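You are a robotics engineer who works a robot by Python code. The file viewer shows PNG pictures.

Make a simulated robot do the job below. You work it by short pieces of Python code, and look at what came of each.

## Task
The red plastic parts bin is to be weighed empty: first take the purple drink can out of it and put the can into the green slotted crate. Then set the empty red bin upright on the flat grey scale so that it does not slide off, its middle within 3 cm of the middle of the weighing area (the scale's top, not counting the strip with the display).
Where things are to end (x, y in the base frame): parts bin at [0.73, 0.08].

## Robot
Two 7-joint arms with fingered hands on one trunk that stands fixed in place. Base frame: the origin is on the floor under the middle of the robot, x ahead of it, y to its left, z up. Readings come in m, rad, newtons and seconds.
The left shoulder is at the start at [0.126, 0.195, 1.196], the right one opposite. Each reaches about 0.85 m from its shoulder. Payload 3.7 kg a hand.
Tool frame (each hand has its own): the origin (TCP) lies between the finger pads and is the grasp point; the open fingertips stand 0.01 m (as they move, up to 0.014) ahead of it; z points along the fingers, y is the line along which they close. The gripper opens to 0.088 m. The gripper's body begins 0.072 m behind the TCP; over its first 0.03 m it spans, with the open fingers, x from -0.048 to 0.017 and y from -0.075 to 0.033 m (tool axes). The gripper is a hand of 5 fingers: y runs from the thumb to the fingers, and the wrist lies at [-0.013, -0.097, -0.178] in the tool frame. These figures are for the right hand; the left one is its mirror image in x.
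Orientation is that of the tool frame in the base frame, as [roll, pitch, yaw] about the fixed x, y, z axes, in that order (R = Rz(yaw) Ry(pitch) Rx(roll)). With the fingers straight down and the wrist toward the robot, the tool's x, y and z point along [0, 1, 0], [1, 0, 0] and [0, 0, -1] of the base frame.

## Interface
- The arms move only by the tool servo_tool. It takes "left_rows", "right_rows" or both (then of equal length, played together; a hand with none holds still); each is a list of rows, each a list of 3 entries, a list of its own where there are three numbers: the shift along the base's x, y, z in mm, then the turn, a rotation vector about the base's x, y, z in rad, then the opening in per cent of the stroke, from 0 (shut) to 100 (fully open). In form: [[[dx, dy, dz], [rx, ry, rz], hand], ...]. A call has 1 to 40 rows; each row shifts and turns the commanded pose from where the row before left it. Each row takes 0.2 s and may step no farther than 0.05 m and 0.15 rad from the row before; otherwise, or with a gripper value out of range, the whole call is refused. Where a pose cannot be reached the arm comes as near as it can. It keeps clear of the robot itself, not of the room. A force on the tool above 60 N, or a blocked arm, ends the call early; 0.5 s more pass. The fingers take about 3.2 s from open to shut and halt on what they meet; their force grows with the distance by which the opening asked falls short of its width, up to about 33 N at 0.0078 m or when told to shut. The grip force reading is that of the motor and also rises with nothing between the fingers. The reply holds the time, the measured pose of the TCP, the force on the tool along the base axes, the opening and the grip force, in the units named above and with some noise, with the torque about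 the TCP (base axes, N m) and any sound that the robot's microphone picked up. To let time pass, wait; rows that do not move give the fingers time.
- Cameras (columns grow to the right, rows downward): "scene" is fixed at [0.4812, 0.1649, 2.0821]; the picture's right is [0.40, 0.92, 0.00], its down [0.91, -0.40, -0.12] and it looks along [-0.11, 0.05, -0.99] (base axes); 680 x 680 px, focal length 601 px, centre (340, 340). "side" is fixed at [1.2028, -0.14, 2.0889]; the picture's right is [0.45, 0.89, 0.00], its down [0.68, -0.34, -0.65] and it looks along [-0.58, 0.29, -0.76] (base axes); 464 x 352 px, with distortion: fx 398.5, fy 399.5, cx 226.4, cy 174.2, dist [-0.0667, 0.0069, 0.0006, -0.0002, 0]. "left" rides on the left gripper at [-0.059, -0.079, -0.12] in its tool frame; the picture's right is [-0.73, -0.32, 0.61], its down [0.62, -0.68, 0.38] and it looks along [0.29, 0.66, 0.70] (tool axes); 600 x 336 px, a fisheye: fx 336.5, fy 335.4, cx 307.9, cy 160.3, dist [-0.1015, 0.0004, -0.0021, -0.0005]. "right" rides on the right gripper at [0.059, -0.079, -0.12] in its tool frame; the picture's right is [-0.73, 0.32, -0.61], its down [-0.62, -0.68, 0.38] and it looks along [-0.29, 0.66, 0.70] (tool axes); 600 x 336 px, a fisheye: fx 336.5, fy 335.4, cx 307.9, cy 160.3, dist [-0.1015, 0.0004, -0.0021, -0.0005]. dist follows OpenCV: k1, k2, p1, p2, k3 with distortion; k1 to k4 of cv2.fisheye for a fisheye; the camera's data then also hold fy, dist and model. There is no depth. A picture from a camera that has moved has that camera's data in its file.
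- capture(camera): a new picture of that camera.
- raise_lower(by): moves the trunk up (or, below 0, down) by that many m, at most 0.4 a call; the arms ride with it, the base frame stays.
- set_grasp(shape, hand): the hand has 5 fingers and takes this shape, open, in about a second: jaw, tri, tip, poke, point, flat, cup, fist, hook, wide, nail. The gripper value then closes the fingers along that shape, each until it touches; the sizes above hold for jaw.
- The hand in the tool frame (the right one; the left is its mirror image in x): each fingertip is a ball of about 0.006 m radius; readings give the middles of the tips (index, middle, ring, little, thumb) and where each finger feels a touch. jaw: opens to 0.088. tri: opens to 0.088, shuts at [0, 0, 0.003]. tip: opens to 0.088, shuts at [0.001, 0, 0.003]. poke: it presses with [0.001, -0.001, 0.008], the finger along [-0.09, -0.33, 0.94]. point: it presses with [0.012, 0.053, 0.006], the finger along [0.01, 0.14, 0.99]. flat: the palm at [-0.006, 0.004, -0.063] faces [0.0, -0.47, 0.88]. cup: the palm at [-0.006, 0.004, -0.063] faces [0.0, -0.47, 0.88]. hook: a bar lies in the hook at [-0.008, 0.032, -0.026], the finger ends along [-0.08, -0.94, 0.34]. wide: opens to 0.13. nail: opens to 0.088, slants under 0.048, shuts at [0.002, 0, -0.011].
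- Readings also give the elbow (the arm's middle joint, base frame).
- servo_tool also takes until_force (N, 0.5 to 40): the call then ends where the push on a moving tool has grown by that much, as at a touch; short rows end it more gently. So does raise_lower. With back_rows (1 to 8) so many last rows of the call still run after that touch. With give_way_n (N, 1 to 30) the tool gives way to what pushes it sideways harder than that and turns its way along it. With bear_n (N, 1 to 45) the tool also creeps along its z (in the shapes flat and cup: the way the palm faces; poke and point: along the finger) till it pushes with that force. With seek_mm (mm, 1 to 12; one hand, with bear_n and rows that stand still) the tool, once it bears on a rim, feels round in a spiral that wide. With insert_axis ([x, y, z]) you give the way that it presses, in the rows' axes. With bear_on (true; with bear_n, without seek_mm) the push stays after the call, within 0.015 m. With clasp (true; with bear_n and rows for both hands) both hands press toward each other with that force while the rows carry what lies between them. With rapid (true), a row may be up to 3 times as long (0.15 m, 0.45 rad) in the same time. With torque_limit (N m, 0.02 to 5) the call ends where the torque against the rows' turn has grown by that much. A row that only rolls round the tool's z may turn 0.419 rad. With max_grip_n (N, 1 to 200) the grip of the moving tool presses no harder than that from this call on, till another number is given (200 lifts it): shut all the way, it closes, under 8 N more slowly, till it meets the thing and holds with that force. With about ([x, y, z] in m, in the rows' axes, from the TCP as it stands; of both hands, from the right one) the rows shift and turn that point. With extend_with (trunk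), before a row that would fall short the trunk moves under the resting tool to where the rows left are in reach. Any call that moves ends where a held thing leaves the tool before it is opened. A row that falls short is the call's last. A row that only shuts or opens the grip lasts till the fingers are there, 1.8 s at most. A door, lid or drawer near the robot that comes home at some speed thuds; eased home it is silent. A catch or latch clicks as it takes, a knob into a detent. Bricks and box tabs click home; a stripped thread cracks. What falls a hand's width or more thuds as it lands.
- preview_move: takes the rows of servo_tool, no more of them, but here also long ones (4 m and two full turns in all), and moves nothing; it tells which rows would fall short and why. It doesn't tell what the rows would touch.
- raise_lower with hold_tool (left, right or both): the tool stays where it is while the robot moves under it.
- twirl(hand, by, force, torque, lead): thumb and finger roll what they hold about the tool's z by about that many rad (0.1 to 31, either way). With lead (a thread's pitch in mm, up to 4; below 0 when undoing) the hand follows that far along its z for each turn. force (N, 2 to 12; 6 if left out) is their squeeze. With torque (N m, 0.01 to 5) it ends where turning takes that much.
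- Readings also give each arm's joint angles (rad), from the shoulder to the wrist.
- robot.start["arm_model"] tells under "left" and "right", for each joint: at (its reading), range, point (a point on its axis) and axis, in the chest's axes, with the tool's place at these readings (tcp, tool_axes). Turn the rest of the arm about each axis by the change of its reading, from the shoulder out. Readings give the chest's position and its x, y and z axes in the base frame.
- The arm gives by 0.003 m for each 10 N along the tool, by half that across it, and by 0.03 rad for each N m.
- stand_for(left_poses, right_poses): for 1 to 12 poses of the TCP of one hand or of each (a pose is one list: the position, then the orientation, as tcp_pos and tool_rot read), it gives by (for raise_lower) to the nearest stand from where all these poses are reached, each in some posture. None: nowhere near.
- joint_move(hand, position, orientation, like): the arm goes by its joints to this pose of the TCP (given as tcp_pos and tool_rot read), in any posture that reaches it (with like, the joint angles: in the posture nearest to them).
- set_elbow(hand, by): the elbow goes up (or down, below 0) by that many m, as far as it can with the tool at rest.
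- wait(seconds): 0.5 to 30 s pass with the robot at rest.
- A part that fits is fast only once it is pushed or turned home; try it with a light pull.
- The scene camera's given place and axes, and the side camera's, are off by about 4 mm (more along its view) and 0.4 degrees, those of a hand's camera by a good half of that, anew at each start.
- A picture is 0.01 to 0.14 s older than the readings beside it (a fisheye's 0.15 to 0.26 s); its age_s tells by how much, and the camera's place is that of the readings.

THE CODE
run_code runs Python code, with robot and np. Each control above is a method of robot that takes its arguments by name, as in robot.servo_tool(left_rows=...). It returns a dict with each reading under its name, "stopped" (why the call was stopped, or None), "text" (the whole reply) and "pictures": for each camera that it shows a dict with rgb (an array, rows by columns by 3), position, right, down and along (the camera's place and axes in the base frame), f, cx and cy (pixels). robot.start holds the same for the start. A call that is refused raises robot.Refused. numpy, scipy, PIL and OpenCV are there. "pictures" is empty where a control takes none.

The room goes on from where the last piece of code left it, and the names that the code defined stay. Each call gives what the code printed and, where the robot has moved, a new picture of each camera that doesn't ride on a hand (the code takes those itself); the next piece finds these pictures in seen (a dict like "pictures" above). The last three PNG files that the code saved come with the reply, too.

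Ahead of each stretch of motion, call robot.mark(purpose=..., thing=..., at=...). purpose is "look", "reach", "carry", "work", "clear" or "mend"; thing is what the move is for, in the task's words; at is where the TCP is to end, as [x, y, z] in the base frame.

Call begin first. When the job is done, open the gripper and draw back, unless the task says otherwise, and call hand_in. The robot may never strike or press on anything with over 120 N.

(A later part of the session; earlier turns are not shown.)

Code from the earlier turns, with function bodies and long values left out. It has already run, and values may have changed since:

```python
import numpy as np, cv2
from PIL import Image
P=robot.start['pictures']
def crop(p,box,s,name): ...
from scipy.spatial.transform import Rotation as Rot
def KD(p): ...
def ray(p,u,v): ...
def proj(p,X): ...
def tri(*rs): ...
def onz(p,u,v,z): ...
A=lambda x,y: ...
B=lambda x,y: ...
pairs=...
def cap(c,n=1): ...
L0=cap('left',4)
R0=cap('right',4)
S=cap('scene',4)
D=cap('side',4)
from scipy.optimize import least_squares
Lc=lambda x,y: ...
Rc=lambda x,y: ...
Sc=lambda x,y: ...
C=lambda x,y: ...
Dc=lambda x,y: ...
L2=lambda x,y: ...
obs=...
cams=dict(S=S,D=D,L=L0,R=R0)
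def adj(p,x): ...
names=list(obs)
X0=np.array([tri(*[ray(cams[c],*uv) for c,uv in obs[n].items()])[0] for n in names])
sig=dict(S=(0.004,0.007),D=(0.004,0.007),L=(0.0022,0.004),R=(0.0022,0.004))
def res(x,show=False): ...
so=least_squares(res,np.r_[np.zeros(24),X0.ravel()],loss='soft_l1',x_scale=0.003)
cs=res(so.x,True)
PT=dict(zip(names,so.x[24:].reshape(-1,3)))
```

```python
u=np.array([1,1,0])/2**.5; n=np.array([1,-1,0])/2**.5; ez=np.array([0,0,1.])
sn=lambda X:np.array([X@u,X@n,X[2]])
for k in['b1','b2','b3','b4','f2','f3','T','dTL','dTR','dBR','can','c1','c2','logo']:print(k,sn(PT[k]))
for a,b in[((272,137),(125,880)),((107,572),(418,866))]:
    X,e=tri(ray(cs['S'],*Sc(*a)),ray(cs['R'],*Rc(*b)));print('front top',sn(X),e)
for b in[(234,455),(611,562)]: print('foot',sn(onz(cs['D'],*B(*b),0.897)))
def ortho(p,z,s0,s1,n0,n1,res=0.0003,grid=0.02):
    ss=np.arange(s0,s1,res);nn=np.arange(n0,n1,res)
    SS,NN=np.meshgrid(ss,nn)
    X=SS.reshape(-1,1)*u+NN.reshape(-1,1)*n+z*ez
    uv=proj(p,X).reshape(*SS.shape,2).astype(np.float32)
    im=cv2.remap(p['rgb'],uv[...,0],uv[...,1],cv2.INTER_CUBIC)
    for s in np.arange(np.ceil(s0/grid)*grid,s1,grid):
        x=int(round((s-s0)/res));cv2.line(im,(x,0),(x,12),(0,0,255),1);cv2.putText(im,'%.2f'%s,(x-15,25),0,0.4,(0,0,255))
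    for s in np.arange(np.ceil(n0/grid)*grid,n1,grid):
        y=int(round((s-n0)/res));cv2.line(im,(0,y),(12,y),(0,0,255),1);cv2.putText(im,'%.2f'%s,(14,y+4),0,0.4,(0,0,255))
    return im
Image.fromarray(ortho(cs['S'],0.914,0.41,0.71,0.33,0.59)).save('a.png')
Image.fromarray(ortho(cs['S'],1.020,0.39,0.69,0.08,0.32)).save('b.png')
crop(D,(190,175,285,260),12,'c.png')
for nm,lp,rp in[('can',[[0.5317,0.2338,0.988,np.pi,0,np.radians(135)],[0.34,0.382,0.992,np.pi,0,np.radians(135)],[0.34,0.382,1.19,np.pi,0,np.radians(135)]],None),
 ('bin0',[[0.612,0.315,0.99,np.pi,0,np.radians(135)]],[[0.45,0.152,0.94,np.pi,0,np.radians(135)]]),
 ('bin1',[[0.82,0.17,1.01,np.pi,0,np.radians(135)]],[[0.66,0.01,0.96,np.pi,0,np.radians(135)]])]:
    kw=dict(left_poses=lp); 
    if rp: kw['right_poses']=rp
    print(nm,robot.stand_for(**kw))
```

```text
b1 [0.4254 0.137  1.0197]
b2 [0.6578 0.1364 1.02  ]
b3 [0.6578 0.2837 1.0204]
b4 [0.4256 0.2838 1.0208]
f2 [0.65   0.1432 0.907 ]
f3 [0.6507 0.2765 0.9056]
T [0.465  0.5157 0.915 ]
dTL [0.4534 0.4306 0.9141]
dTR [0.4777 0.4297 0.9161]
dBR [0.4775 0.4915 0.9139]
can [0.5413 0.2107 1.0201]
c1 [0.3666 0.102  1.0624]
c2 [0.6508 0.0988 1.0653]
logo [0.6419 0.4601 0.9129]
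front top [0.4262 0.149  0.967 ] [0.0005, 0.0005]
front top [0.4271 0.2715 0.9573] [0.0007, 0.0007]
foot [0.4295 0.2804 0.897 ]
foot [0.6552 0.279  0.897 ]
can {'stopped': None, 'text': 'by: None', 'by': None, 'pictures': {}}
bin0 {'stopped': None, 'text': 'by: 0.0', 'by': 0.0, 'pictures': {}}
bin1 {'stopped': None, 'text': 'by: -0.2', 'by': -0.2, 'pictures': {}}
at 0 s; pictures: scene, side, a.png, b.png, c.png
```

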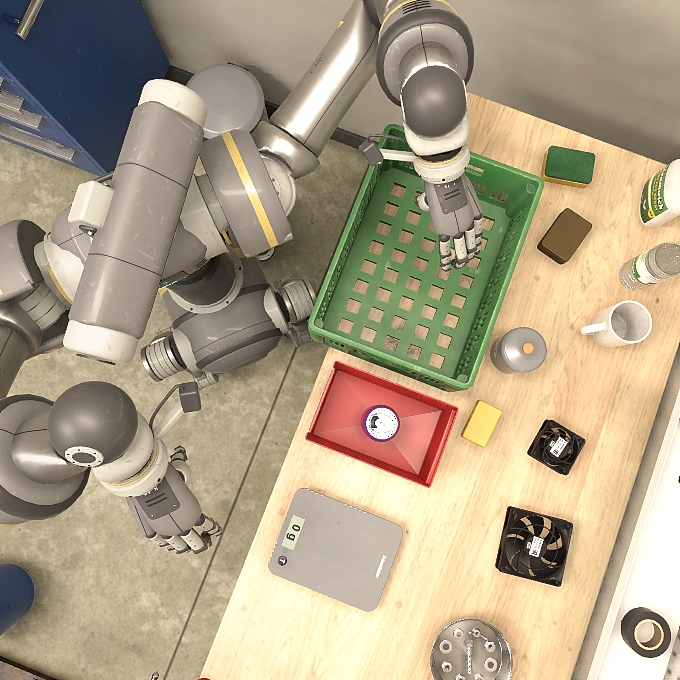

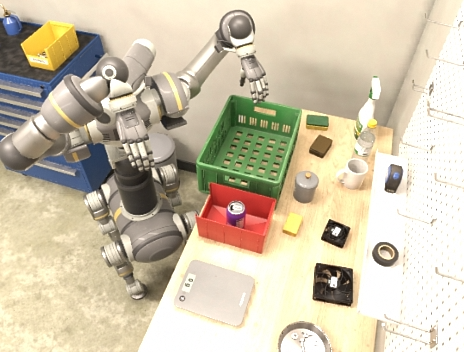

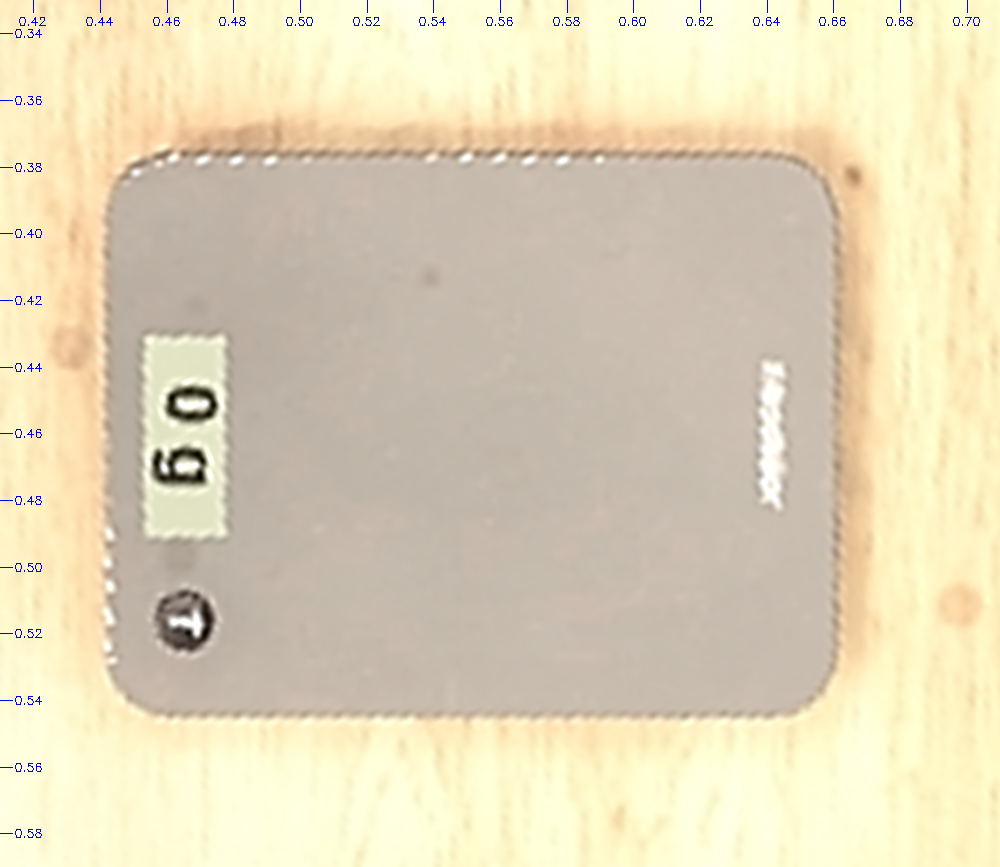

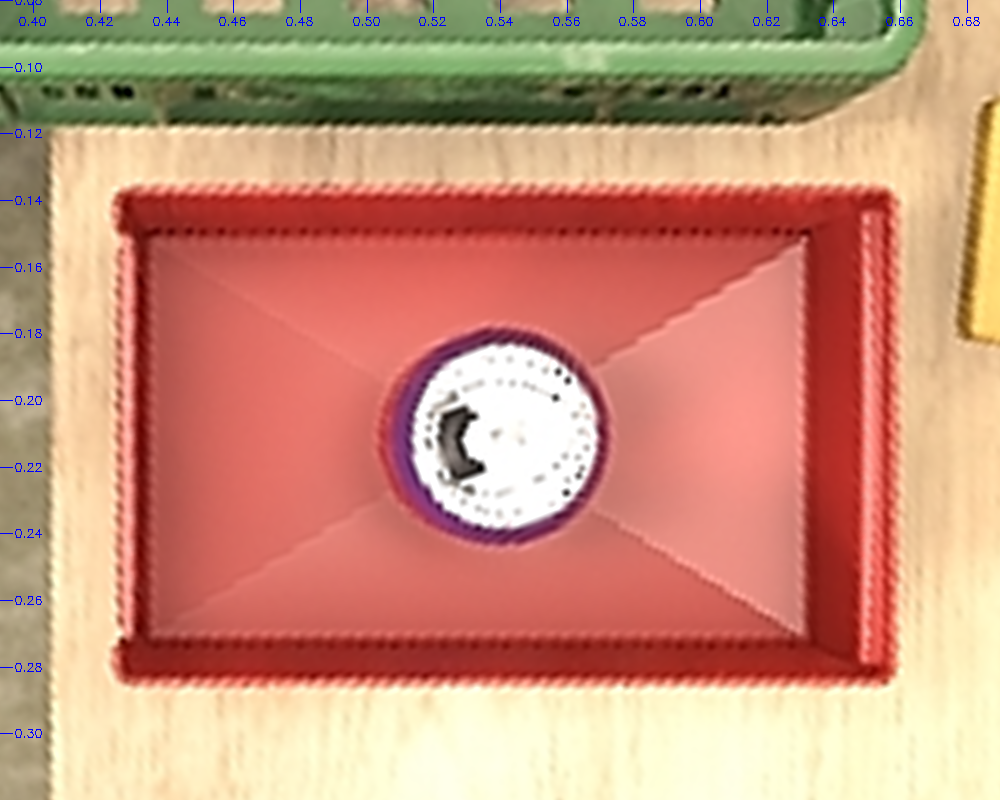

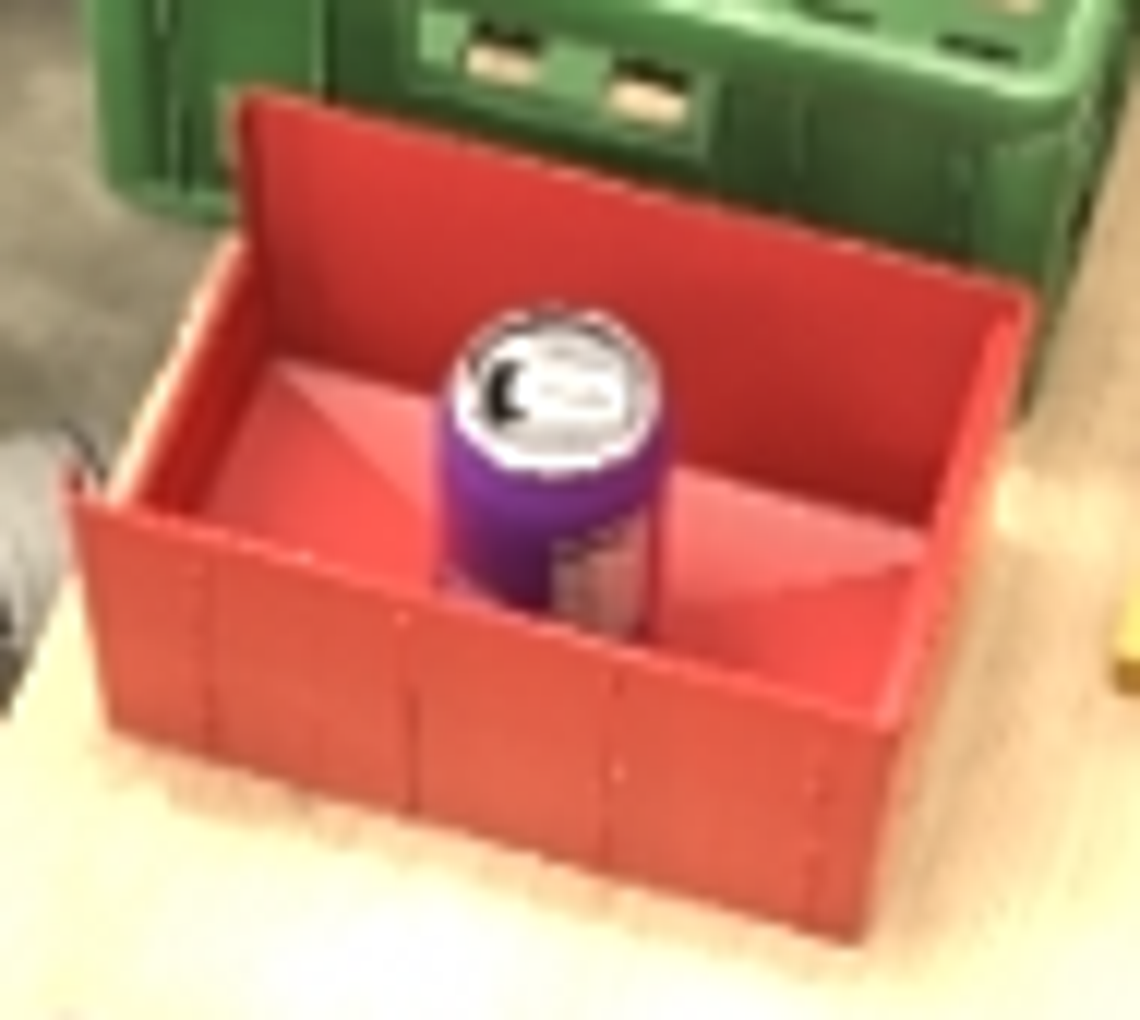

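```python
AM=robot.start['arm_model']
CH=(np.array(robot.start['chest position']),np.array(robot.start['chest axes']).T)
def fk(h,q,ch=None):
    ch=ch or CH
    m=AM[h];Rm=np.eye(3);t=np.zeros(3);pts=[]
    for i in range(7):
        p=np.array(m['point'][i]);a=np.array(m['axis'][i]);a=a/np.linalg.norm(a)
        pts.append(Rm@p+t)
        Ri=cv2.Rodrigues(a*(q[i]-m['at'][i]))[0]
        t=t+Rm@(p-Ri@p);Rm=Rm@Ri
    tcp=Rm@np.array(m['tcp'])+t;Rt=Rm@np.array(m['tool_axes']).T
    return ch[1]@tcp+ch[0],ch[1]@Rt,np.array(pts)@ch[1].T+ch[0]
for h in['left','right']: print(fk(h,robot.start[h+'_joint angles']))
def Rdown(head,pitch=0,roll=0):
    # head: heading of tool y (deg); pitch>0: fingers lean toward tool y; roll about the heading axis
    R0_=np.array([[0,1,0],[1,0,0],[0,0,-1.]]).T
    return Rot.from_euler('z',head,degrees=True).as_matrix()@Rot.from_euler('x',roll,degrees=True).as_matrix()@Rot.from_euler('y',-pitch,degrees=True).as_matrix()@R0_
def ik(h,p,Rm,q0,ch=None,w=0.003):
    rg=np.array(AM[h]['range']);q0=np.clip(q0,rg[:,0]+0.031,rg[:,1]-0.031)
    def f(q):
        a,b,_=fk(h,q,ch);return np.r_[a-p,0.2*Rot.from_matrix(b@Rm.T).as_rotvec(),w*(q-q0)]
    s=least_squares(f,q0,bounds=(rg[:,0]+0.03,rg[:,1]-0.03),max_nfev=60)
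    return s.x,np.linalg.norm(s.fun[:6])
pose=lambda p,Rm:[float(v) for v in np.r_[p,Rot.from_matrix(Rm).as_euler('xyz')]]
qL=np.array(robot.start['left_joint angles']);qR=np.array(robot.start['right_joint angles'])
for nm,p in[('can',[0.5317,0.2338,0.988]),('canup',[0.5317,0.2338,1.18]),('crate',[0.34,0.382,0.992]),('crate2',[0.374,0.416,0.992]),('crateup',[0.374,0.416,1.18])]:
    for hd in[0,20,45]:
        q,e=ik('left',np.array(p),Rdown(hd),qL)
        print(nm,hd,q.round(2),round(e,4),fk('left',q)[2][3].round(3),robot.stand_for(left_poses=[pose(p,Rdown(hd))])['by'])
```

```text
(array([0.3086, 0.3904, 1.2838]), array([[-0.0014,  1.    ,  0.003 ],
       [ 1.    ,  0.0014, -0.001 ],
       [-0.001 ,  0.003 , -1.    ]]), array([[ 0.125 ,  0.1251,  1.1959],
       [ 0.125 ,  0.1951,  1.1959],
       [ 0.0734,  0.2785,  1.215 ],
       [-0.0289,  0.4787,  1.2826],
       [ 0.0464,  0.4707,  1.3521],
       [ 0.2111,  0.4031,  1.4614],
       [ 0.2443,  0.4031,  1.4175]]))
(array([ 0.497 , -0.0167,  1.3747]), array([[-0.0001,  1.    , -0.0006],
       [ 1.    ,  0.0001, -0.0004],
       [-0.0005, -0.0006, -1.    ]]), array([[ 0.125 , -0.1249,  1.1959],
       [ 0.125 , -0.1949,  1.1959],
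       [ 0.1996, -0.2321,  1.2509],
       [ 0.3754, -0.293 ,  1.3942],
       [ 0.3987, -0.215 ,  1.4569],
       [ 0.4002, -0.0293,  1.5526],
       [ 0.4333, -0.0293,  1.5086]]))
can 0 [ 1.11  1.16 -0.86  2.31  0.84 -1.43  1.01] 0.0001 [0.255 0.491 1.109] 0.0
can 20 [ 1.18  1.05 -0.94  2.31  0.73 -1.71  1.36] 0.0002 [0.284 0.472 1.098] 0.0
can 45 [-0.53  2.54  0.5   2.25  1.18 -1.17  2.35] 0.0002 [0.344 0.373 1.375] 0.0
canup 0 [ 0.17  2.54  0.22  2.17  1.89 -0.63  0.92] 0.0001 [0.179 0.379 1.469] 0.0
canup 20 [ 0.09  2.54  0.36  2.17  1.73 -0.9   1.41] 0.0002 [0.198 0.376 1.467] 0.0
canup 45 [-0.06  2.54  0.56  2.11  1.72 -1.27  1.83] 0.0002 [0.238 0.372 1.456] 0.0
crate 0 [ 1.44  2.19 -1.46  2.48  1.37 -0.66  0.4 ] 0.0224 [-0.031  0.483  1.263] 0.1
crate 20 [ 1.43  2.12 -1.41  2.48  1.2  -0.86  0.88] 0.0429 [-0.01   0.494  1.258] 0.1
crate 45 [ 1.23  1.94 -1.15  2.48  1.12 -1.26  1.49] 0.0565 [0.054 0.515 1.26 ] 0.1
crate2 0 [ 1.41  2.13 -1.42  2.43  1.25 -0.67  0.51] 0.0002 [-0.01   0.493  1.262] 0.0
crate2 20 [ 1.43  2.07 -1.4   2.48  1.   -0.89  1.03] 0.0086 [0.004 0.501 1.253] 0.1
crate2 45 [ 1.23  1.94 -1.19  2.48  0.95 -1.24  1.55] 0.0212 [0.054 0.516 1.257] 0.1
crateup 0 [ 1.45  2.13 -0.75  2.28  1.86 -1.18  0.31] 0.0 [-0.014  0.489  1.274] 0.0
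crateup 20 [ 1.37  2.13 -0.65  2.36  1.67 -1.27  0.78] 0.0001 [-0.007  0.487  1.289] 0.0
crateup 45 [ 1.18  2.06 -0.44  2.41  1.54 -1.52  1.32] 0.0001 [0.025 0.494 1.306] 0.0
at 0 s; pictures: scene, side
```

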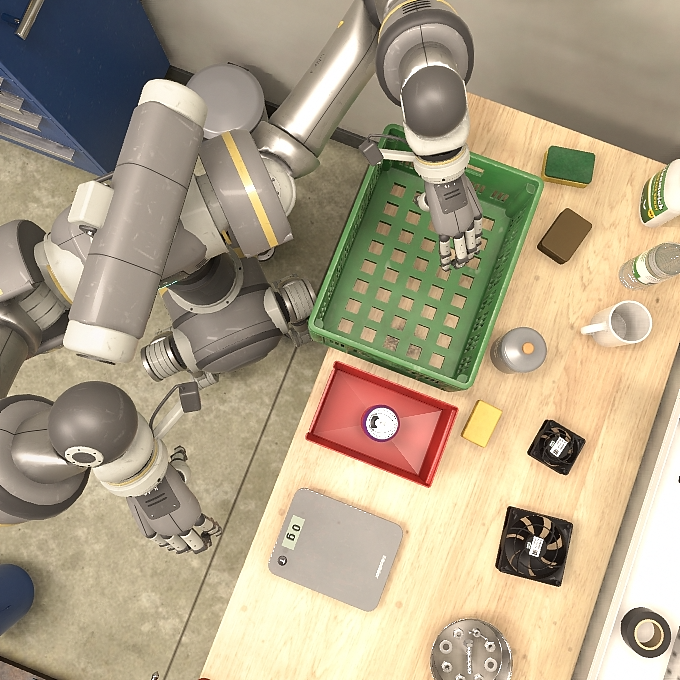

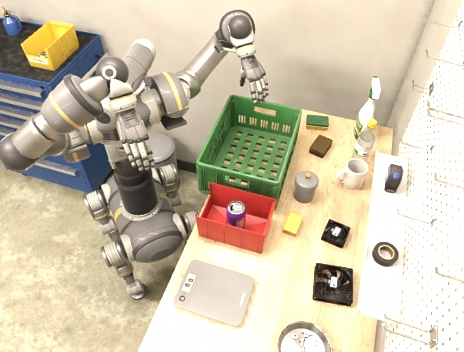

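```python
for c in[(165,118),(280,160)]: print('wall foot',sn(onz(cs['S'],*C(*c),0.0)))
print('table end',sn(onz(cs['S'],*C(930,3),0.897)))
from scipy.ndimage import gaussian_filter1d
from scipy.spatial.transform import Slerp
ST={h:dict(p=np.array(robot.start[h+'_tcp_pos']),R=Rot.from_euler('xyz',robot.start[h+'_tool_rot']).as_matrix(),g=100.) for h in['left','right']}
def plan(st,wps,Rend=None,g=None,N=None,v=0.04,blend=0.03,turn=(0,1),gspan=(0,1)):
    pts=np.array([st['p']]+[np.array(w,float) for w in wps]);d=np.r_[0,np.cumsum(np.linalg.norm(np.diff(pts,axis=0),axis=1)+1e-9)]
    M=600;t=np.linspace(0,d[-1],M);Q=np.stack([np.interp(t,d,pts[:,i]) for i in range(3)],1)
    if len(wps)>1:
        E=np.r_[2*Q[0]-Q[:0:-1],Q,2*Q[-1]-Q[-2::-1]]
        Q=gaussian_filter1d(E,blend/d[-1]*M,axis=0)[M-1:2*M-1]
    l=np.r_[0,np.cumsum(np.linalg.norm(np.diff(Q,axis=0),axis=1)+1e-12)]
    N=N or max(3,int(np.ceil(l[-1]/v*1.35)))
    x=(np.arange(N)+.5)/N;w=np.minimum(1,np.minimum(x,1-x)/0.25);f=np.cumsum(w)/w.sum()
    Rend=st['R'] if Rend is None else Rend;g=st['g'] if g is None else g
    sl=Slerp([0,1],Rot.from_matrix([st['R'],Rend]));out=[]
    for fi in f:
        a=np.clip((fi-turn[0])/(turn[1]-turn[0]),0,1);b=np.clip((fi-gspan[0])/(gspan[1]-gspan[0]),0,1)
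        out.append(dict(p=np.array([np.interp(fi*l[-1],l,Q[:,i]) for i in range(3)]),R=sl(a).as_matrix(),g=st['g']+(g-st['g'])*b))
    return out
def rows(st,tr):
    o=[]
    for s in tr:
        o.append([[float(x) for x in (s['p']-st['p'])*1000],[float(x) for x in Rot.from_matrix(s['R']@st['R'].T).as_rotvec()],float(np.clip(s['g'],0,100))]);st=s
    return o
can=np.array([0.5317,0.2338,0.988])
Rg=Rdown(10);pg=can-0.003*Rg[:,0]
t1=plan(ST['left'],[pg+[0,0,0.2],pg+[0,0,0.09]],Rg)
t2=plan(t1[-1],[pg])
pc=np.array([0.343,0.443,0.992])
t3=plan(t2[-1],[pg+[0,0,0.21],pc+[0,0,0.21],pc],Rdown(0))
r=robot.preview_move(left_rows=rows(ST['left'],t1+t2));print(r)
r=robot.preview_move(left_rows=rows(ST['left'],(t1+t2)[::2]+t3));print(r)
q=qL.copy()
for s in t1+t2+t3:
    q,e=ik('left',s['p'],s['R'],q);print(s['p'].round(3),q.round(2),round(e,4),fk('left',q)[2][3].round(3))
```

```text
wall foot [ 0.0878 -0.6919  0.    ]
wall foot [ 0.1995 -0.6928  0.    ]
table end [ 0.5961 -0.5036  0.897 ]
{'stopped': None, 'text': 'every row is in reach\nleft fingertips at the last pose, as now bent (base frame): [[0.581, 0.235, 0.986], [0.58, 0.249, 0.985], [0.578, 0.263, 0.988], [0.573, 0.275, 1.004], [0.483, 0.223, 0.987]]', 'every row is in reach': '', 'left fingertips at the last pose, as now bent (base frame)': [[0.581, 0.235, 0.986], [0.58, 0.249, 0.985], [0.578, 0.263, 0.988], [0.573, 0.275, 1.004], [0.483, 0.223, 0.987]], 'pictures': {}}
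{'stopped': None, 'text': 'every row is in reach\nleft fingertips at the last pose, as now bent (base frame): [[0.392, 0.438, 0.99], [0.393, 0.452, 0.989], [0.393, 0.466, 0.992], [0.391, 0.479, 1.008], [0.293, 0.443, 0.991]]', 'every row is in reach': '', 'left fingertips at the last pose, as now bent (base frame)': [[0.392, 0.438, 0.99], [0.393, 0.452, 0.989], [0.393, 0.466, 0.992], [0.391, 0.479, 1.008], [0.293, 0.443, 0.991]], 'pictures': {}}
[0.313 0.387 1.281] [ 1.46  2.15 -0.35  2.2   2.12 -1.5   0.35] 0.0 [-0.026  0.48   1.285]
[0.325 0.378 1.276] [ 1.41  2.13 -0.33  2.22  2.1  -1.47  0.4 ] 0.0 [-0.017  0.483  1.29 ]
[0.345 0.364 1.268] [ 1.31  2.1  -0.27  2.25  2.05 -1.42  0.48] 0.0 [-0.     0.487  1.3  ]
[0.374 0.344 1.256] [ 1.13  2.07 -0.16  2.28  1.99 -1.34  0.59] 0.0 [0.024 0.489 1.319]
[0.402 0.324 1.244] [ 0.92  2.09 -0.03  2.29  1.94 -1.25  0.69] 0.0 [0.048 0.484 1.344]
[0.43  0.304 1.231] [ 0.7   2.15  0.08  2.29  1.9  -1.13  0.79] 0.0 [0.072 0.472 1.375]
[0.458 0.283 1.219] [ 0.51  2.23  0.18  2.28  1.86 -1.02  0.89] 0.0 [0.101 0.455 1.404]
[0.486 0.263 1.207] [ 0.35  2.32  0.26  2.25  1.82 -0.93  0.99] 0.0 [0.134 0.434 1.429]
[0.513 0.244 1.191] [ 0.2   2.4   0.31  2.21  1.78 -0.85  1.09] 0.0 [0.168 0.412 1.447]
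[0.529 0.233 1.162] [ 0.09  2.46  0.32  2.21  1.67 -0.78  1.23] 0.0 [0.196 0.397 1.452]
[0.532 0.231 1.125] [ 0.01  2.47  0.3   2.26  1.51 -0.74  1.4 ] 0.0 [0.218 0.394 1.448]
[0.532 0.231 1.099] [-0.05  2.47  0.29  2.28  1.38 -0.73  1.53] 0.0 [0.234 0.396 1.44 ]
[0.532 0.231 1.083] [-0.1   2.46  0.29  2.3   1.3  -0.73  1.6 ] 0.0 [0.244 0.397 1.434]
[0.532 0.231 1.078] [-0.11  2.46  0.3   2.3   1.27 -0.74  1.63] 0.0 [0.247 0.397 1.432]
[0.532 0.231 1.063] [-0.16  2.45  0.3   2.31  1.2  -0.74  1.68] 0.0 [0.257 0.4   1.424]
[0.532 0.231 1.033] [-0.26  2.43  0.31  2.32  1.05 -0.77  1.79] 0.0 [0.277 0.406 1.406]
[0.532 0.231 1.003] [-0.36  2.41  0.33  2.32  0.92 -0.8   1.87] 0.0 [0.296 0.411 1.385]
[0.532 0.231 0.988] [-0.42  2.4   0.34  2.32  0.86 -0.82  1.91] 0.0 [0.305 0.413 1.374]
[0.532 0.231 0.991] [-0.41  2.4   0.34  2.32  0.88 -0.81  1.9 ] 0.0 [0.303 0.413 1.377]
[0.532 0.231 1.001] [-0.37  2.4   0.33  2.32  0.92 -0.8   1.87] 0.0 [0.296 0.412 1.384]
[0.532 0.231 1.018] [-0.31  2.41  0.32  2.32  0.99 -0.78  1.82] 0.0 [0.286 0.41  1.395]
[0.532 0.231 1.042] [-0.23  2.42  0.31  2.32  1.09 -0.76  1.74] 0.0 [0.27  0.407 1.409]
[0.532 0.231 1.072] [-0.14  2.43  0.31  2.3   1.24 -0.75  1.62] 0.0 [0.25  0.405 1.424]
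[0.532 0.231 1.109] [-0.04  2.42  0.33  2.27  1.42 -0.77  1.45] 0.0 [0.228 0.406 1.433]
[0.532 0.231 1.148] [ 0.03  2.41  0.37  2.23  1.58 -0.82  1.29] 0.0 [0.209 0.411 1.437]
[0.525 0.239 1.184] [ 0.11  2.37  0.4   2.19  1.71 -0.9   1.14] 0.0 [0.188 0.42  1.435]
[0.502 0.265 1.198] [ 0.25  2.26  0.33  2.22  1.75 -0.97  1.03] 0.0 [0.156 0.445 1.416]
[0.476 0.293 1.199] [ 0.42  2.15  0.21  2.26  1.74 -1.05  0.94] 0.0 [0.124 0.47  1.386]
[0.451 0.322 1.2  ] [ 0.66  2.07  0.03  2.29  1.76 -1.12  0.83] 0.0 [0.091 0.487 1.355]
[0.425 0.351 1.2  ] [ 0.92  2.09 -0.22  2.3   1.81 -1.12  0.69] 0.0 [0.051 0.488 1.339]
[0.399 0.38  1.201] [ 1.12  2.15 -0.43  2.3   1.88 -1.1   0.53] 0.0 [0.012 0.48  1.329]
[0.374 0.409 1.2  ] [ 1.27  2.22 -0.59  2.28  1.94 -1.11  0.36] 0.0 [-0.022  0.47   1.317]
[0.35  0.435 1.188] [ 1.38  2.29 -0.75  2.27  1.97 -1.09  0.21] 0.0 [-0.049  0.459  1.304]
[0.343 0.443 1.152] [ 1.42  2.32 -0.91  2.31  1.91 -1.    0.17] 0.0 [-0.061  0.454  1.296]
[0.343 0.443 1.113] [ 1.43  2.33 -1.04  2.36  1.82 -0.89  0.16] 0.0 [-0.063  0.454  1.292]
[0.343 0.443 1.076] [ 1.42  2.32 -1.17  2.39  1.72 -0.79  0.18] 0.0 [-0.061  0.457  1.289]
[0.343 0.443 1.046] [ 1.41  2.31 -1.28  2.41  1.62 -0.71  0.2 ] 0.0 [-0.056  0.461  1.286]
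[0.343 0.443 1.022] [ 1.4   2.29 -1.36  2.41  1.53 -0.65  0.23] 0.0 [-0.051  0.465  1.283]
[0.343 0.443 1.005] [ 1.4   2.27 -1.42  2.41  1.46 -0.61  0.25] 0.0 [-0.047  0.469  1.28 ]
[0.343 0.443 0.995] [ 1.4   2.26 -1.45  2.4   1.42 -0.59  0.27] 0.0 [-0.044  0.471  1.278]
[0.343 0.443 0.992] [ 1.4   2.25 -1.47  2.4   1.4  -0.58  0.28] 0.0 [-0.043  0.472  1.277]
at 0 s; pictures: scene, side
```

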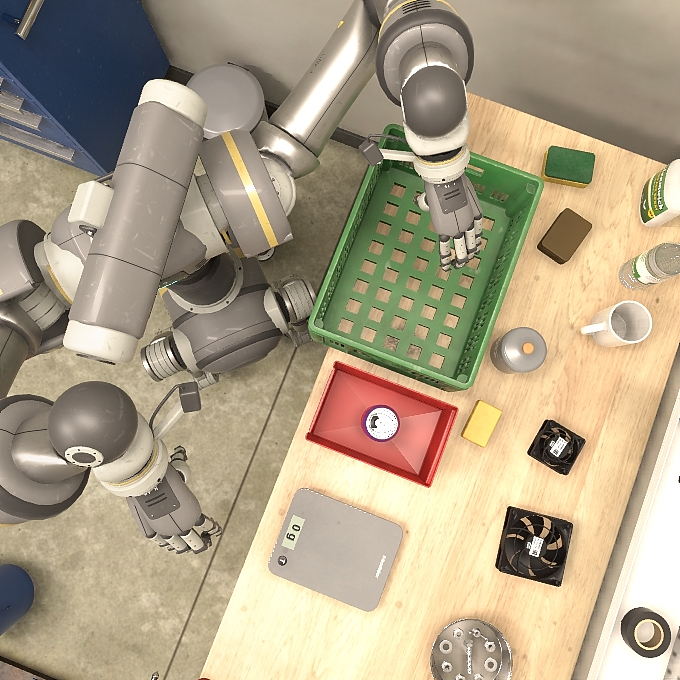

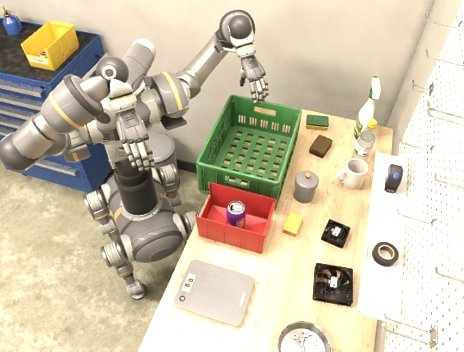

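```python
def go(left=None,right=None,**kw):
    a={}
    if left: a['left_rows']=rows(ST['left'],left)
    if right: a['right_rows']=rows(ST['right'],right)
    r=robot.servo_tool(**a,**kw)
    for h,t in[('left',left),('right',right)]:
        if t:
            ST[h]=dict(t[-1])
            if r['stopped']: ST[h]['p']=np.array(r[h+'_tcp_pos'])
    print(r['stopped']);print(r['text']);return r
t1=plan(ST['left'],[pg+[0,0,0.15],pg+[0,0,0.075]],Rg)
robot.mark(purpose='reach',thing='purple drink can',at=[float(x) for x in pg])
r=go(left=t1)
L1=cap('left',3)
im=cv2.resize(L1['rgb'],None,fx=2,fy=2,interpolation=cv2.INTER_CUBIC)
def circ(c,r,N=24): a=np.linspace(0,2*np.pi,N,endpoint=False);return np.array(c)+r*np.stack([np.cos(a),np.sin(a),0*a],1)
def dots(im,p,X,s=2,col=(0,255,0)):
    for uv in proj(p,X): cv2.circle(im,tuple(int(round(v)) for v in (uv+.5)*s-.5),1,col,-1)
dots(im,L1,circ([0.5317,0.2338,1.02],0.028));dots(im,L1,circ([0.5317,0.2338,0.988],0.033),col=(255,255,0))
dots(im,L1,[PT[k] for k in['b1','b2','b3','b4','T']],col=(0,255,255))
Image.fromarray(im).save('a.png')
```

```text
None
time: 3.1
left_tcp_pos: [0.5329, 0.2306, 1.064]
left_tool_rot: [-3.139, 0.001, 1.745]
left_ft_force: [0.2, 0.6, -0.8]
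left_ft_torque: [-0.01, -0.02, 0.02]
left_opening: 0.0878
left_grip_force: 0.2
left_shape: jaw
left_fingertips: [[-0.0047, 0.0493, 0.0017], [0.0093, 0.0505, 0.0028], [0.0234, 0.0501, 0.0001], [0.0361, 0.0487, -0.0152], [0.0003, -0.0496, 0.0007]]
left_joint angles: [-0.22, 2.339, 0.401, 2.306, 1.197, -0.86, 1.614]
left_elbow: [0.2597, 0.4269, 1.3982]
right_tcp_pos: [0.4977, -0.0167, 1.3735]
right_tool_rot: [-3.141, 0.001, 1.571]
right_ft_force: [0.2, 0.7, 0.5]
right_ft_torque: [-0.01, -0.01, 0.01]
right_opening: 0.0874
right_grip_force: 0.2
right_shape: jaw
right_fingertips: [[0.0053, 0.0492, 0.002], [-0.0081, 0.0507, 0.0026], [-0.0227, 0.0504, 0.0002], [-0.0356, 0.0476, -0.0156], [0.0004, -0.0504, 0.0007]]
right_joint angles: [2.461, 0.384, -1.197, 1.646, -1.553, 1.939, -1.878]
right_elbow: [0.3745, -0.2949, 1.3942]
left joints allow a turn about the tool's z of: [0.524, -1.745]
trunk travel left (down, up): [-0.216, 0.2]
chest position: [0.1066, -0.0005, 1.2012]
chest axes: [[0.9676, 0.0, -0.2526], [0.0, 1.0, 0.0001], [0.2526, -0.0001, 0.9676]]
at 3 s; pictures: scene, side, a.png
```

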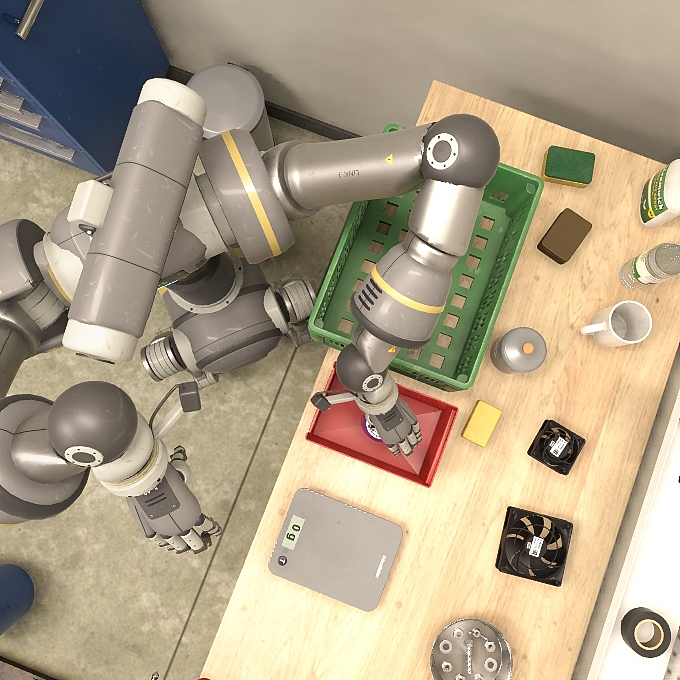

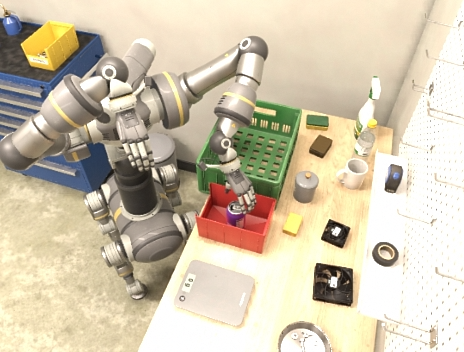

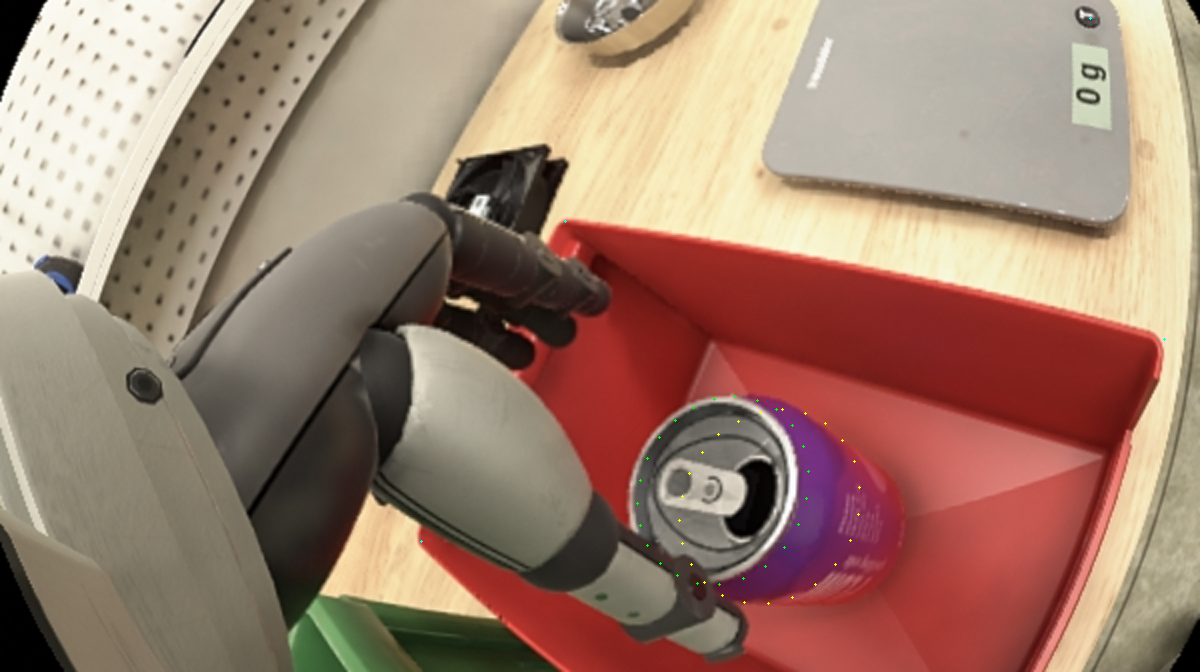

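```python
pg=np.array([0.5322,0.2315,0.989])
robot.mark(purpose='reach',thing='purple drink can',at=[float(x) for x in pg])
t=plan(ST['left'],[pg],N=6)
t+=[dict(t[-1]),dict(t[-1],g=55.),dict(t[-1],g=55.),dict(t[-1],g=55.)]
r=go(left=t,max_grip_n=9)
def snap(c,name,s=2):
    p=cap(c,2);Image.fromarray(cv2.resize(p['rgb'],None,fx=s,fy=s,interpolation=cv2.INTER_CUBIC)).save(name);return p
L2p=snap('left','a.png')
Rp=cap('right',2);crop(Rp,(0,60,200,260),5,'b.png')
```

```text
None
time: 6.2
left_tcp_pos: [0.5311, 0.2317, 0.9904]
left_tool_rot: [-3.139, 0.001, 1.745]
left_ft_force: [0.1, 0.4, -0.5]
left_mean force: [0.06, -0.1, 0.19]
left_ft_torque: [0.0, 0.01, -0.03]
left_opening: 0.0628
left_grip_force: 9.0
left_shape: jaw
left_fingertips: [[-0.0051, 0.0364, 0.0046], [0.0095, 0.0364, 0.0031], [0.0224, 0.0323, 0.0009], [0.0364, 0.0342, -0.0103], [-0.0003, -0.0361, 0.0026]]
left_touch: [[-0.0035, 0.0327, 0.0033], [0.0077, 0.0327, 0.0032], [0.0211, 0.0268, -0.0004], -, [-0.0016, -0.0312, 0.0027]]
left_joint angles: [-0.456, 2.316, 0.41, 2.316, 0.888, -0.881, 1.826]
left_elbow: [0.2987, 0.4295, 1.3565]
right_tcp_pos: [0.4979, -0.0166, 1.3733]
right_tool_rot: [-3.139, 0.001, 1.571]
right_ft_force: [-0.6, 0.1, -0.3]
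right_mean force: [-0.11, 0.08, -0.2]
right_ft_torque: [-0.01, 0.0, 0.0]
right_opening: 0.0874
right_grip_force: 0.0
right_shape: jaw
right_fingertips: [[0.0053, 0.0492, 0.002], [-0.0081, 0.0507, 0.0026], [-0.0227, 0.0504, 0.0002], [-0.0356, 0.0476, -0.0156], [0.0004, -0.0504, 0.0007]]
right_joint angles: [2.461, 0.384, -1.197, 1.644, -1.553, 1.939, -1.878]
right_elbow: [0.3745, -0.2949, 1.3942]
left joints allow a turn about the tool's z of: [0.873, -1.745]
trunk travel left (down, up): [-0.216, 0.2]
chest position: [0.1066, -0.0004, 1.2011]
chest axes: [[0.9675, 0.0, -0.2528], [0.0, 1.0, 0.0], [0.2528, 0.0, 0.9675]]
at 6 s; pictures: scene, side, a.png, b.png
```

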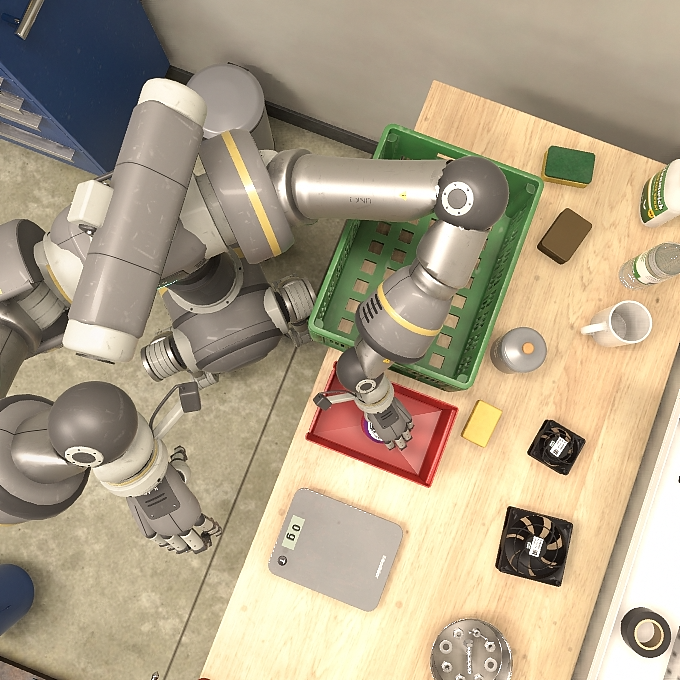

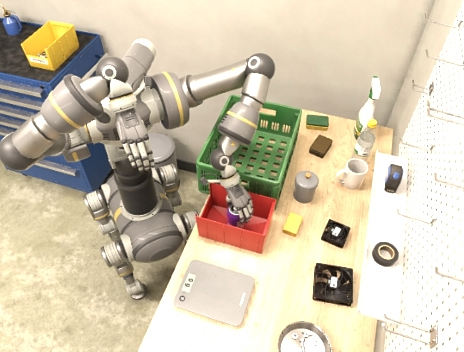

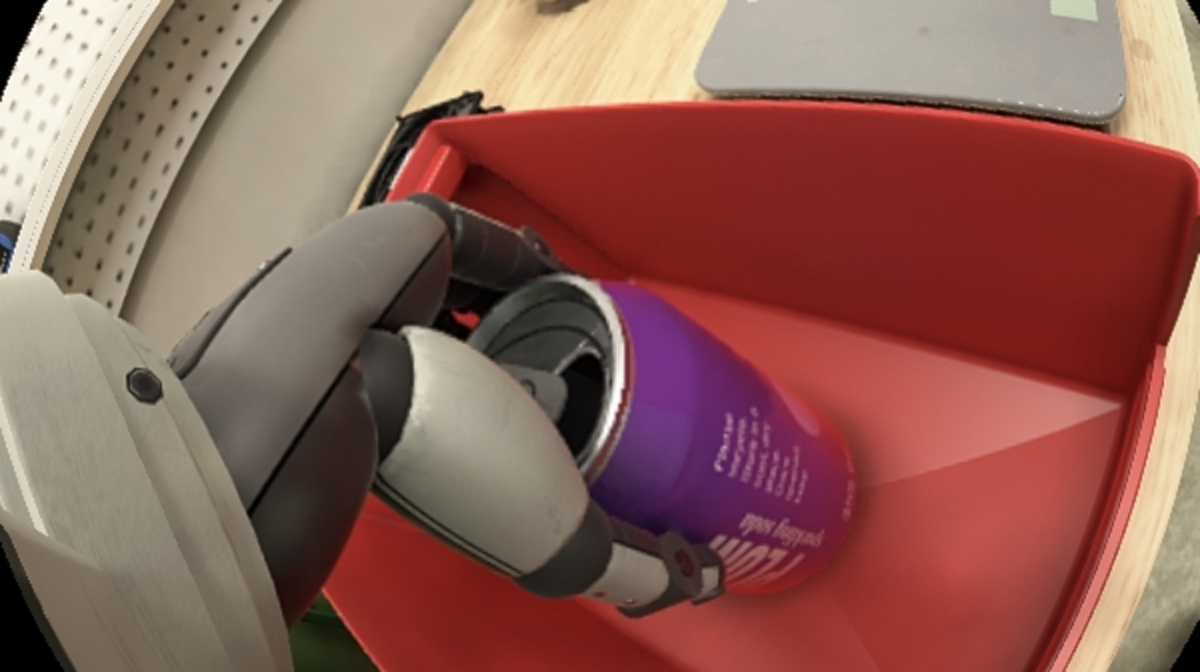

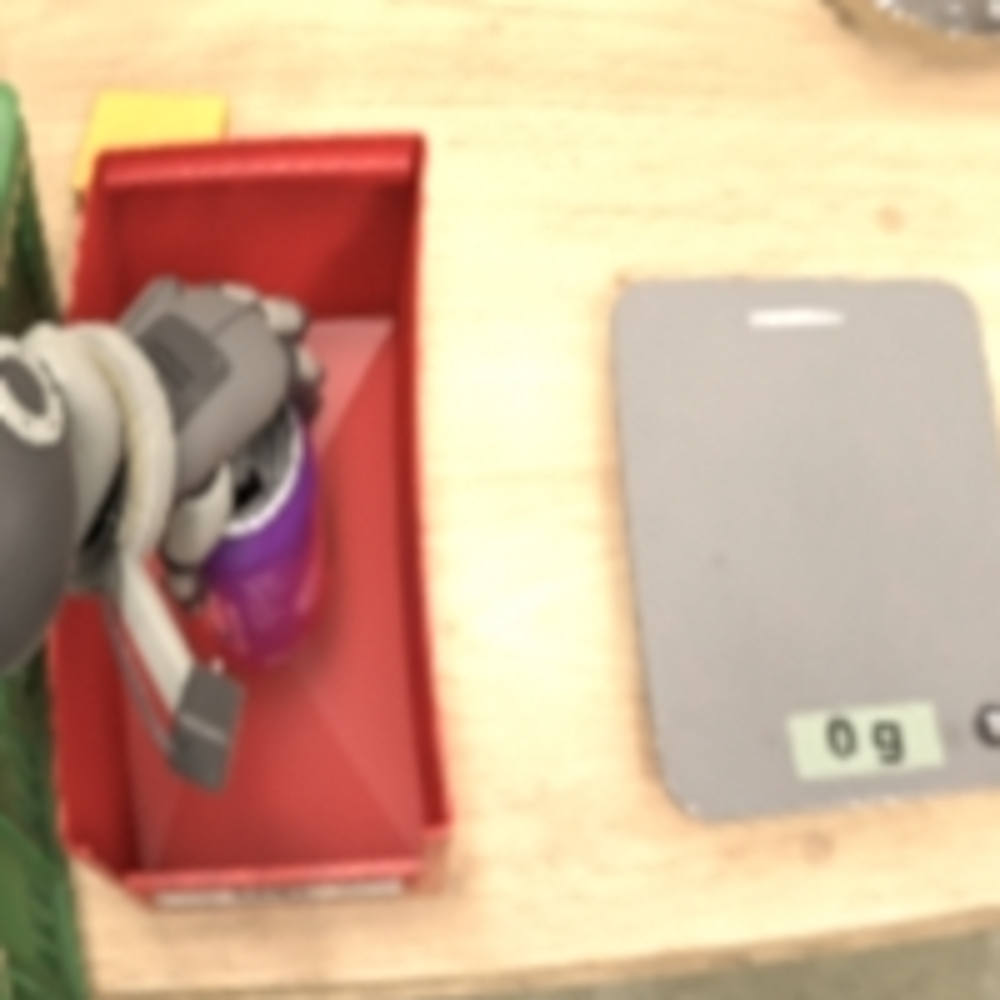

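```python
pc=np.array([0.343,0.444,0.993])
robot.mark(purpose='carry',thing='purple drink can',at=[float(x) for x in pc])
t=plan(ST['left'],[pg+[0,0,0.16]],N=8)
r=go(left=t)
L3p=snap('left','a.png')
Rp=cap('right',2);crop(Rp,(0,0,200,260),4,'b.png')
crop(cap('side',2),(180,130,300,260),8,'c.png')
```

```text
stopped in row 8 (left hand): the held thing left the tool; the commanded pose is now the measured one
time: 8.2
left_tcp_pos: [0.5332, 0.2317, 1.1484]
left_tool_rot: [-3.138, 0.001, 1.745]
left_ft_force: [-0.2, -0.6, -0.6]
left_ft_torque: [-0.01, -0.01, 0.0]
left_opening: 0.0481
left_grip_force: 0.2
left_shape: jaw
left_fingertips: [[-0.0051, 0.0302, 0.0041], [0.0092, 0.03, 0.0036], [0.0232, 0.0313, -0.0004], [0.0362, 0.0334, -0.0099], [-0.0008, -0.0297, 0.0023]]
left_joint angles: [-0.049, 2.302, 0.499, 2.225, 1.529, -0.976, 1.326]
left_elbow: [0.2207, 0.4333, 1.41]
right_tcp_pos: [0.4983, -0.0164, 1.373]
right_tool_rot: [-3.139, 0.001, 1.571]
right_ft_force: [0.5, 0.3, -0.3]
right_ft_torque: [0.01, 0.03, 0.01]
right_opening: 0.0874
right_grip_force: 0.1
right_shape: jaw
right_fingertips: [[0.0053, 0.0492, 0.002], [-0.0081, 0.0507, 0.0026], [-0.0227, 0.0504, 0.0002], [-0.0356, 0.0476, -0.0156], [0.0004, -0.0504, 0.0007]]
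right_joint angles: [2.463, 0.382, -1.197, 1.644, -1.552, 1.941, -1.878]
right_elbow: [0.3754, -0.2952, 1.393]
left joints allow a turn about the tool's z of: [3.665, -1.92]
trunk travel left (down, up): [-0.216, 0.2]
chest position: [0.1053, 0.0001, 1.201]
chest axes: [[0.967, 0.0, -0.2549], [0.0, 1.0, -0.0001], [0.2549, 0.0001, 0.967]]
stopped in row 8 (left hand): the held thing left the tool; the commanded pose is now the measured one
at 8 s; pictures: scene, side, a.png, b.png, c.png
```

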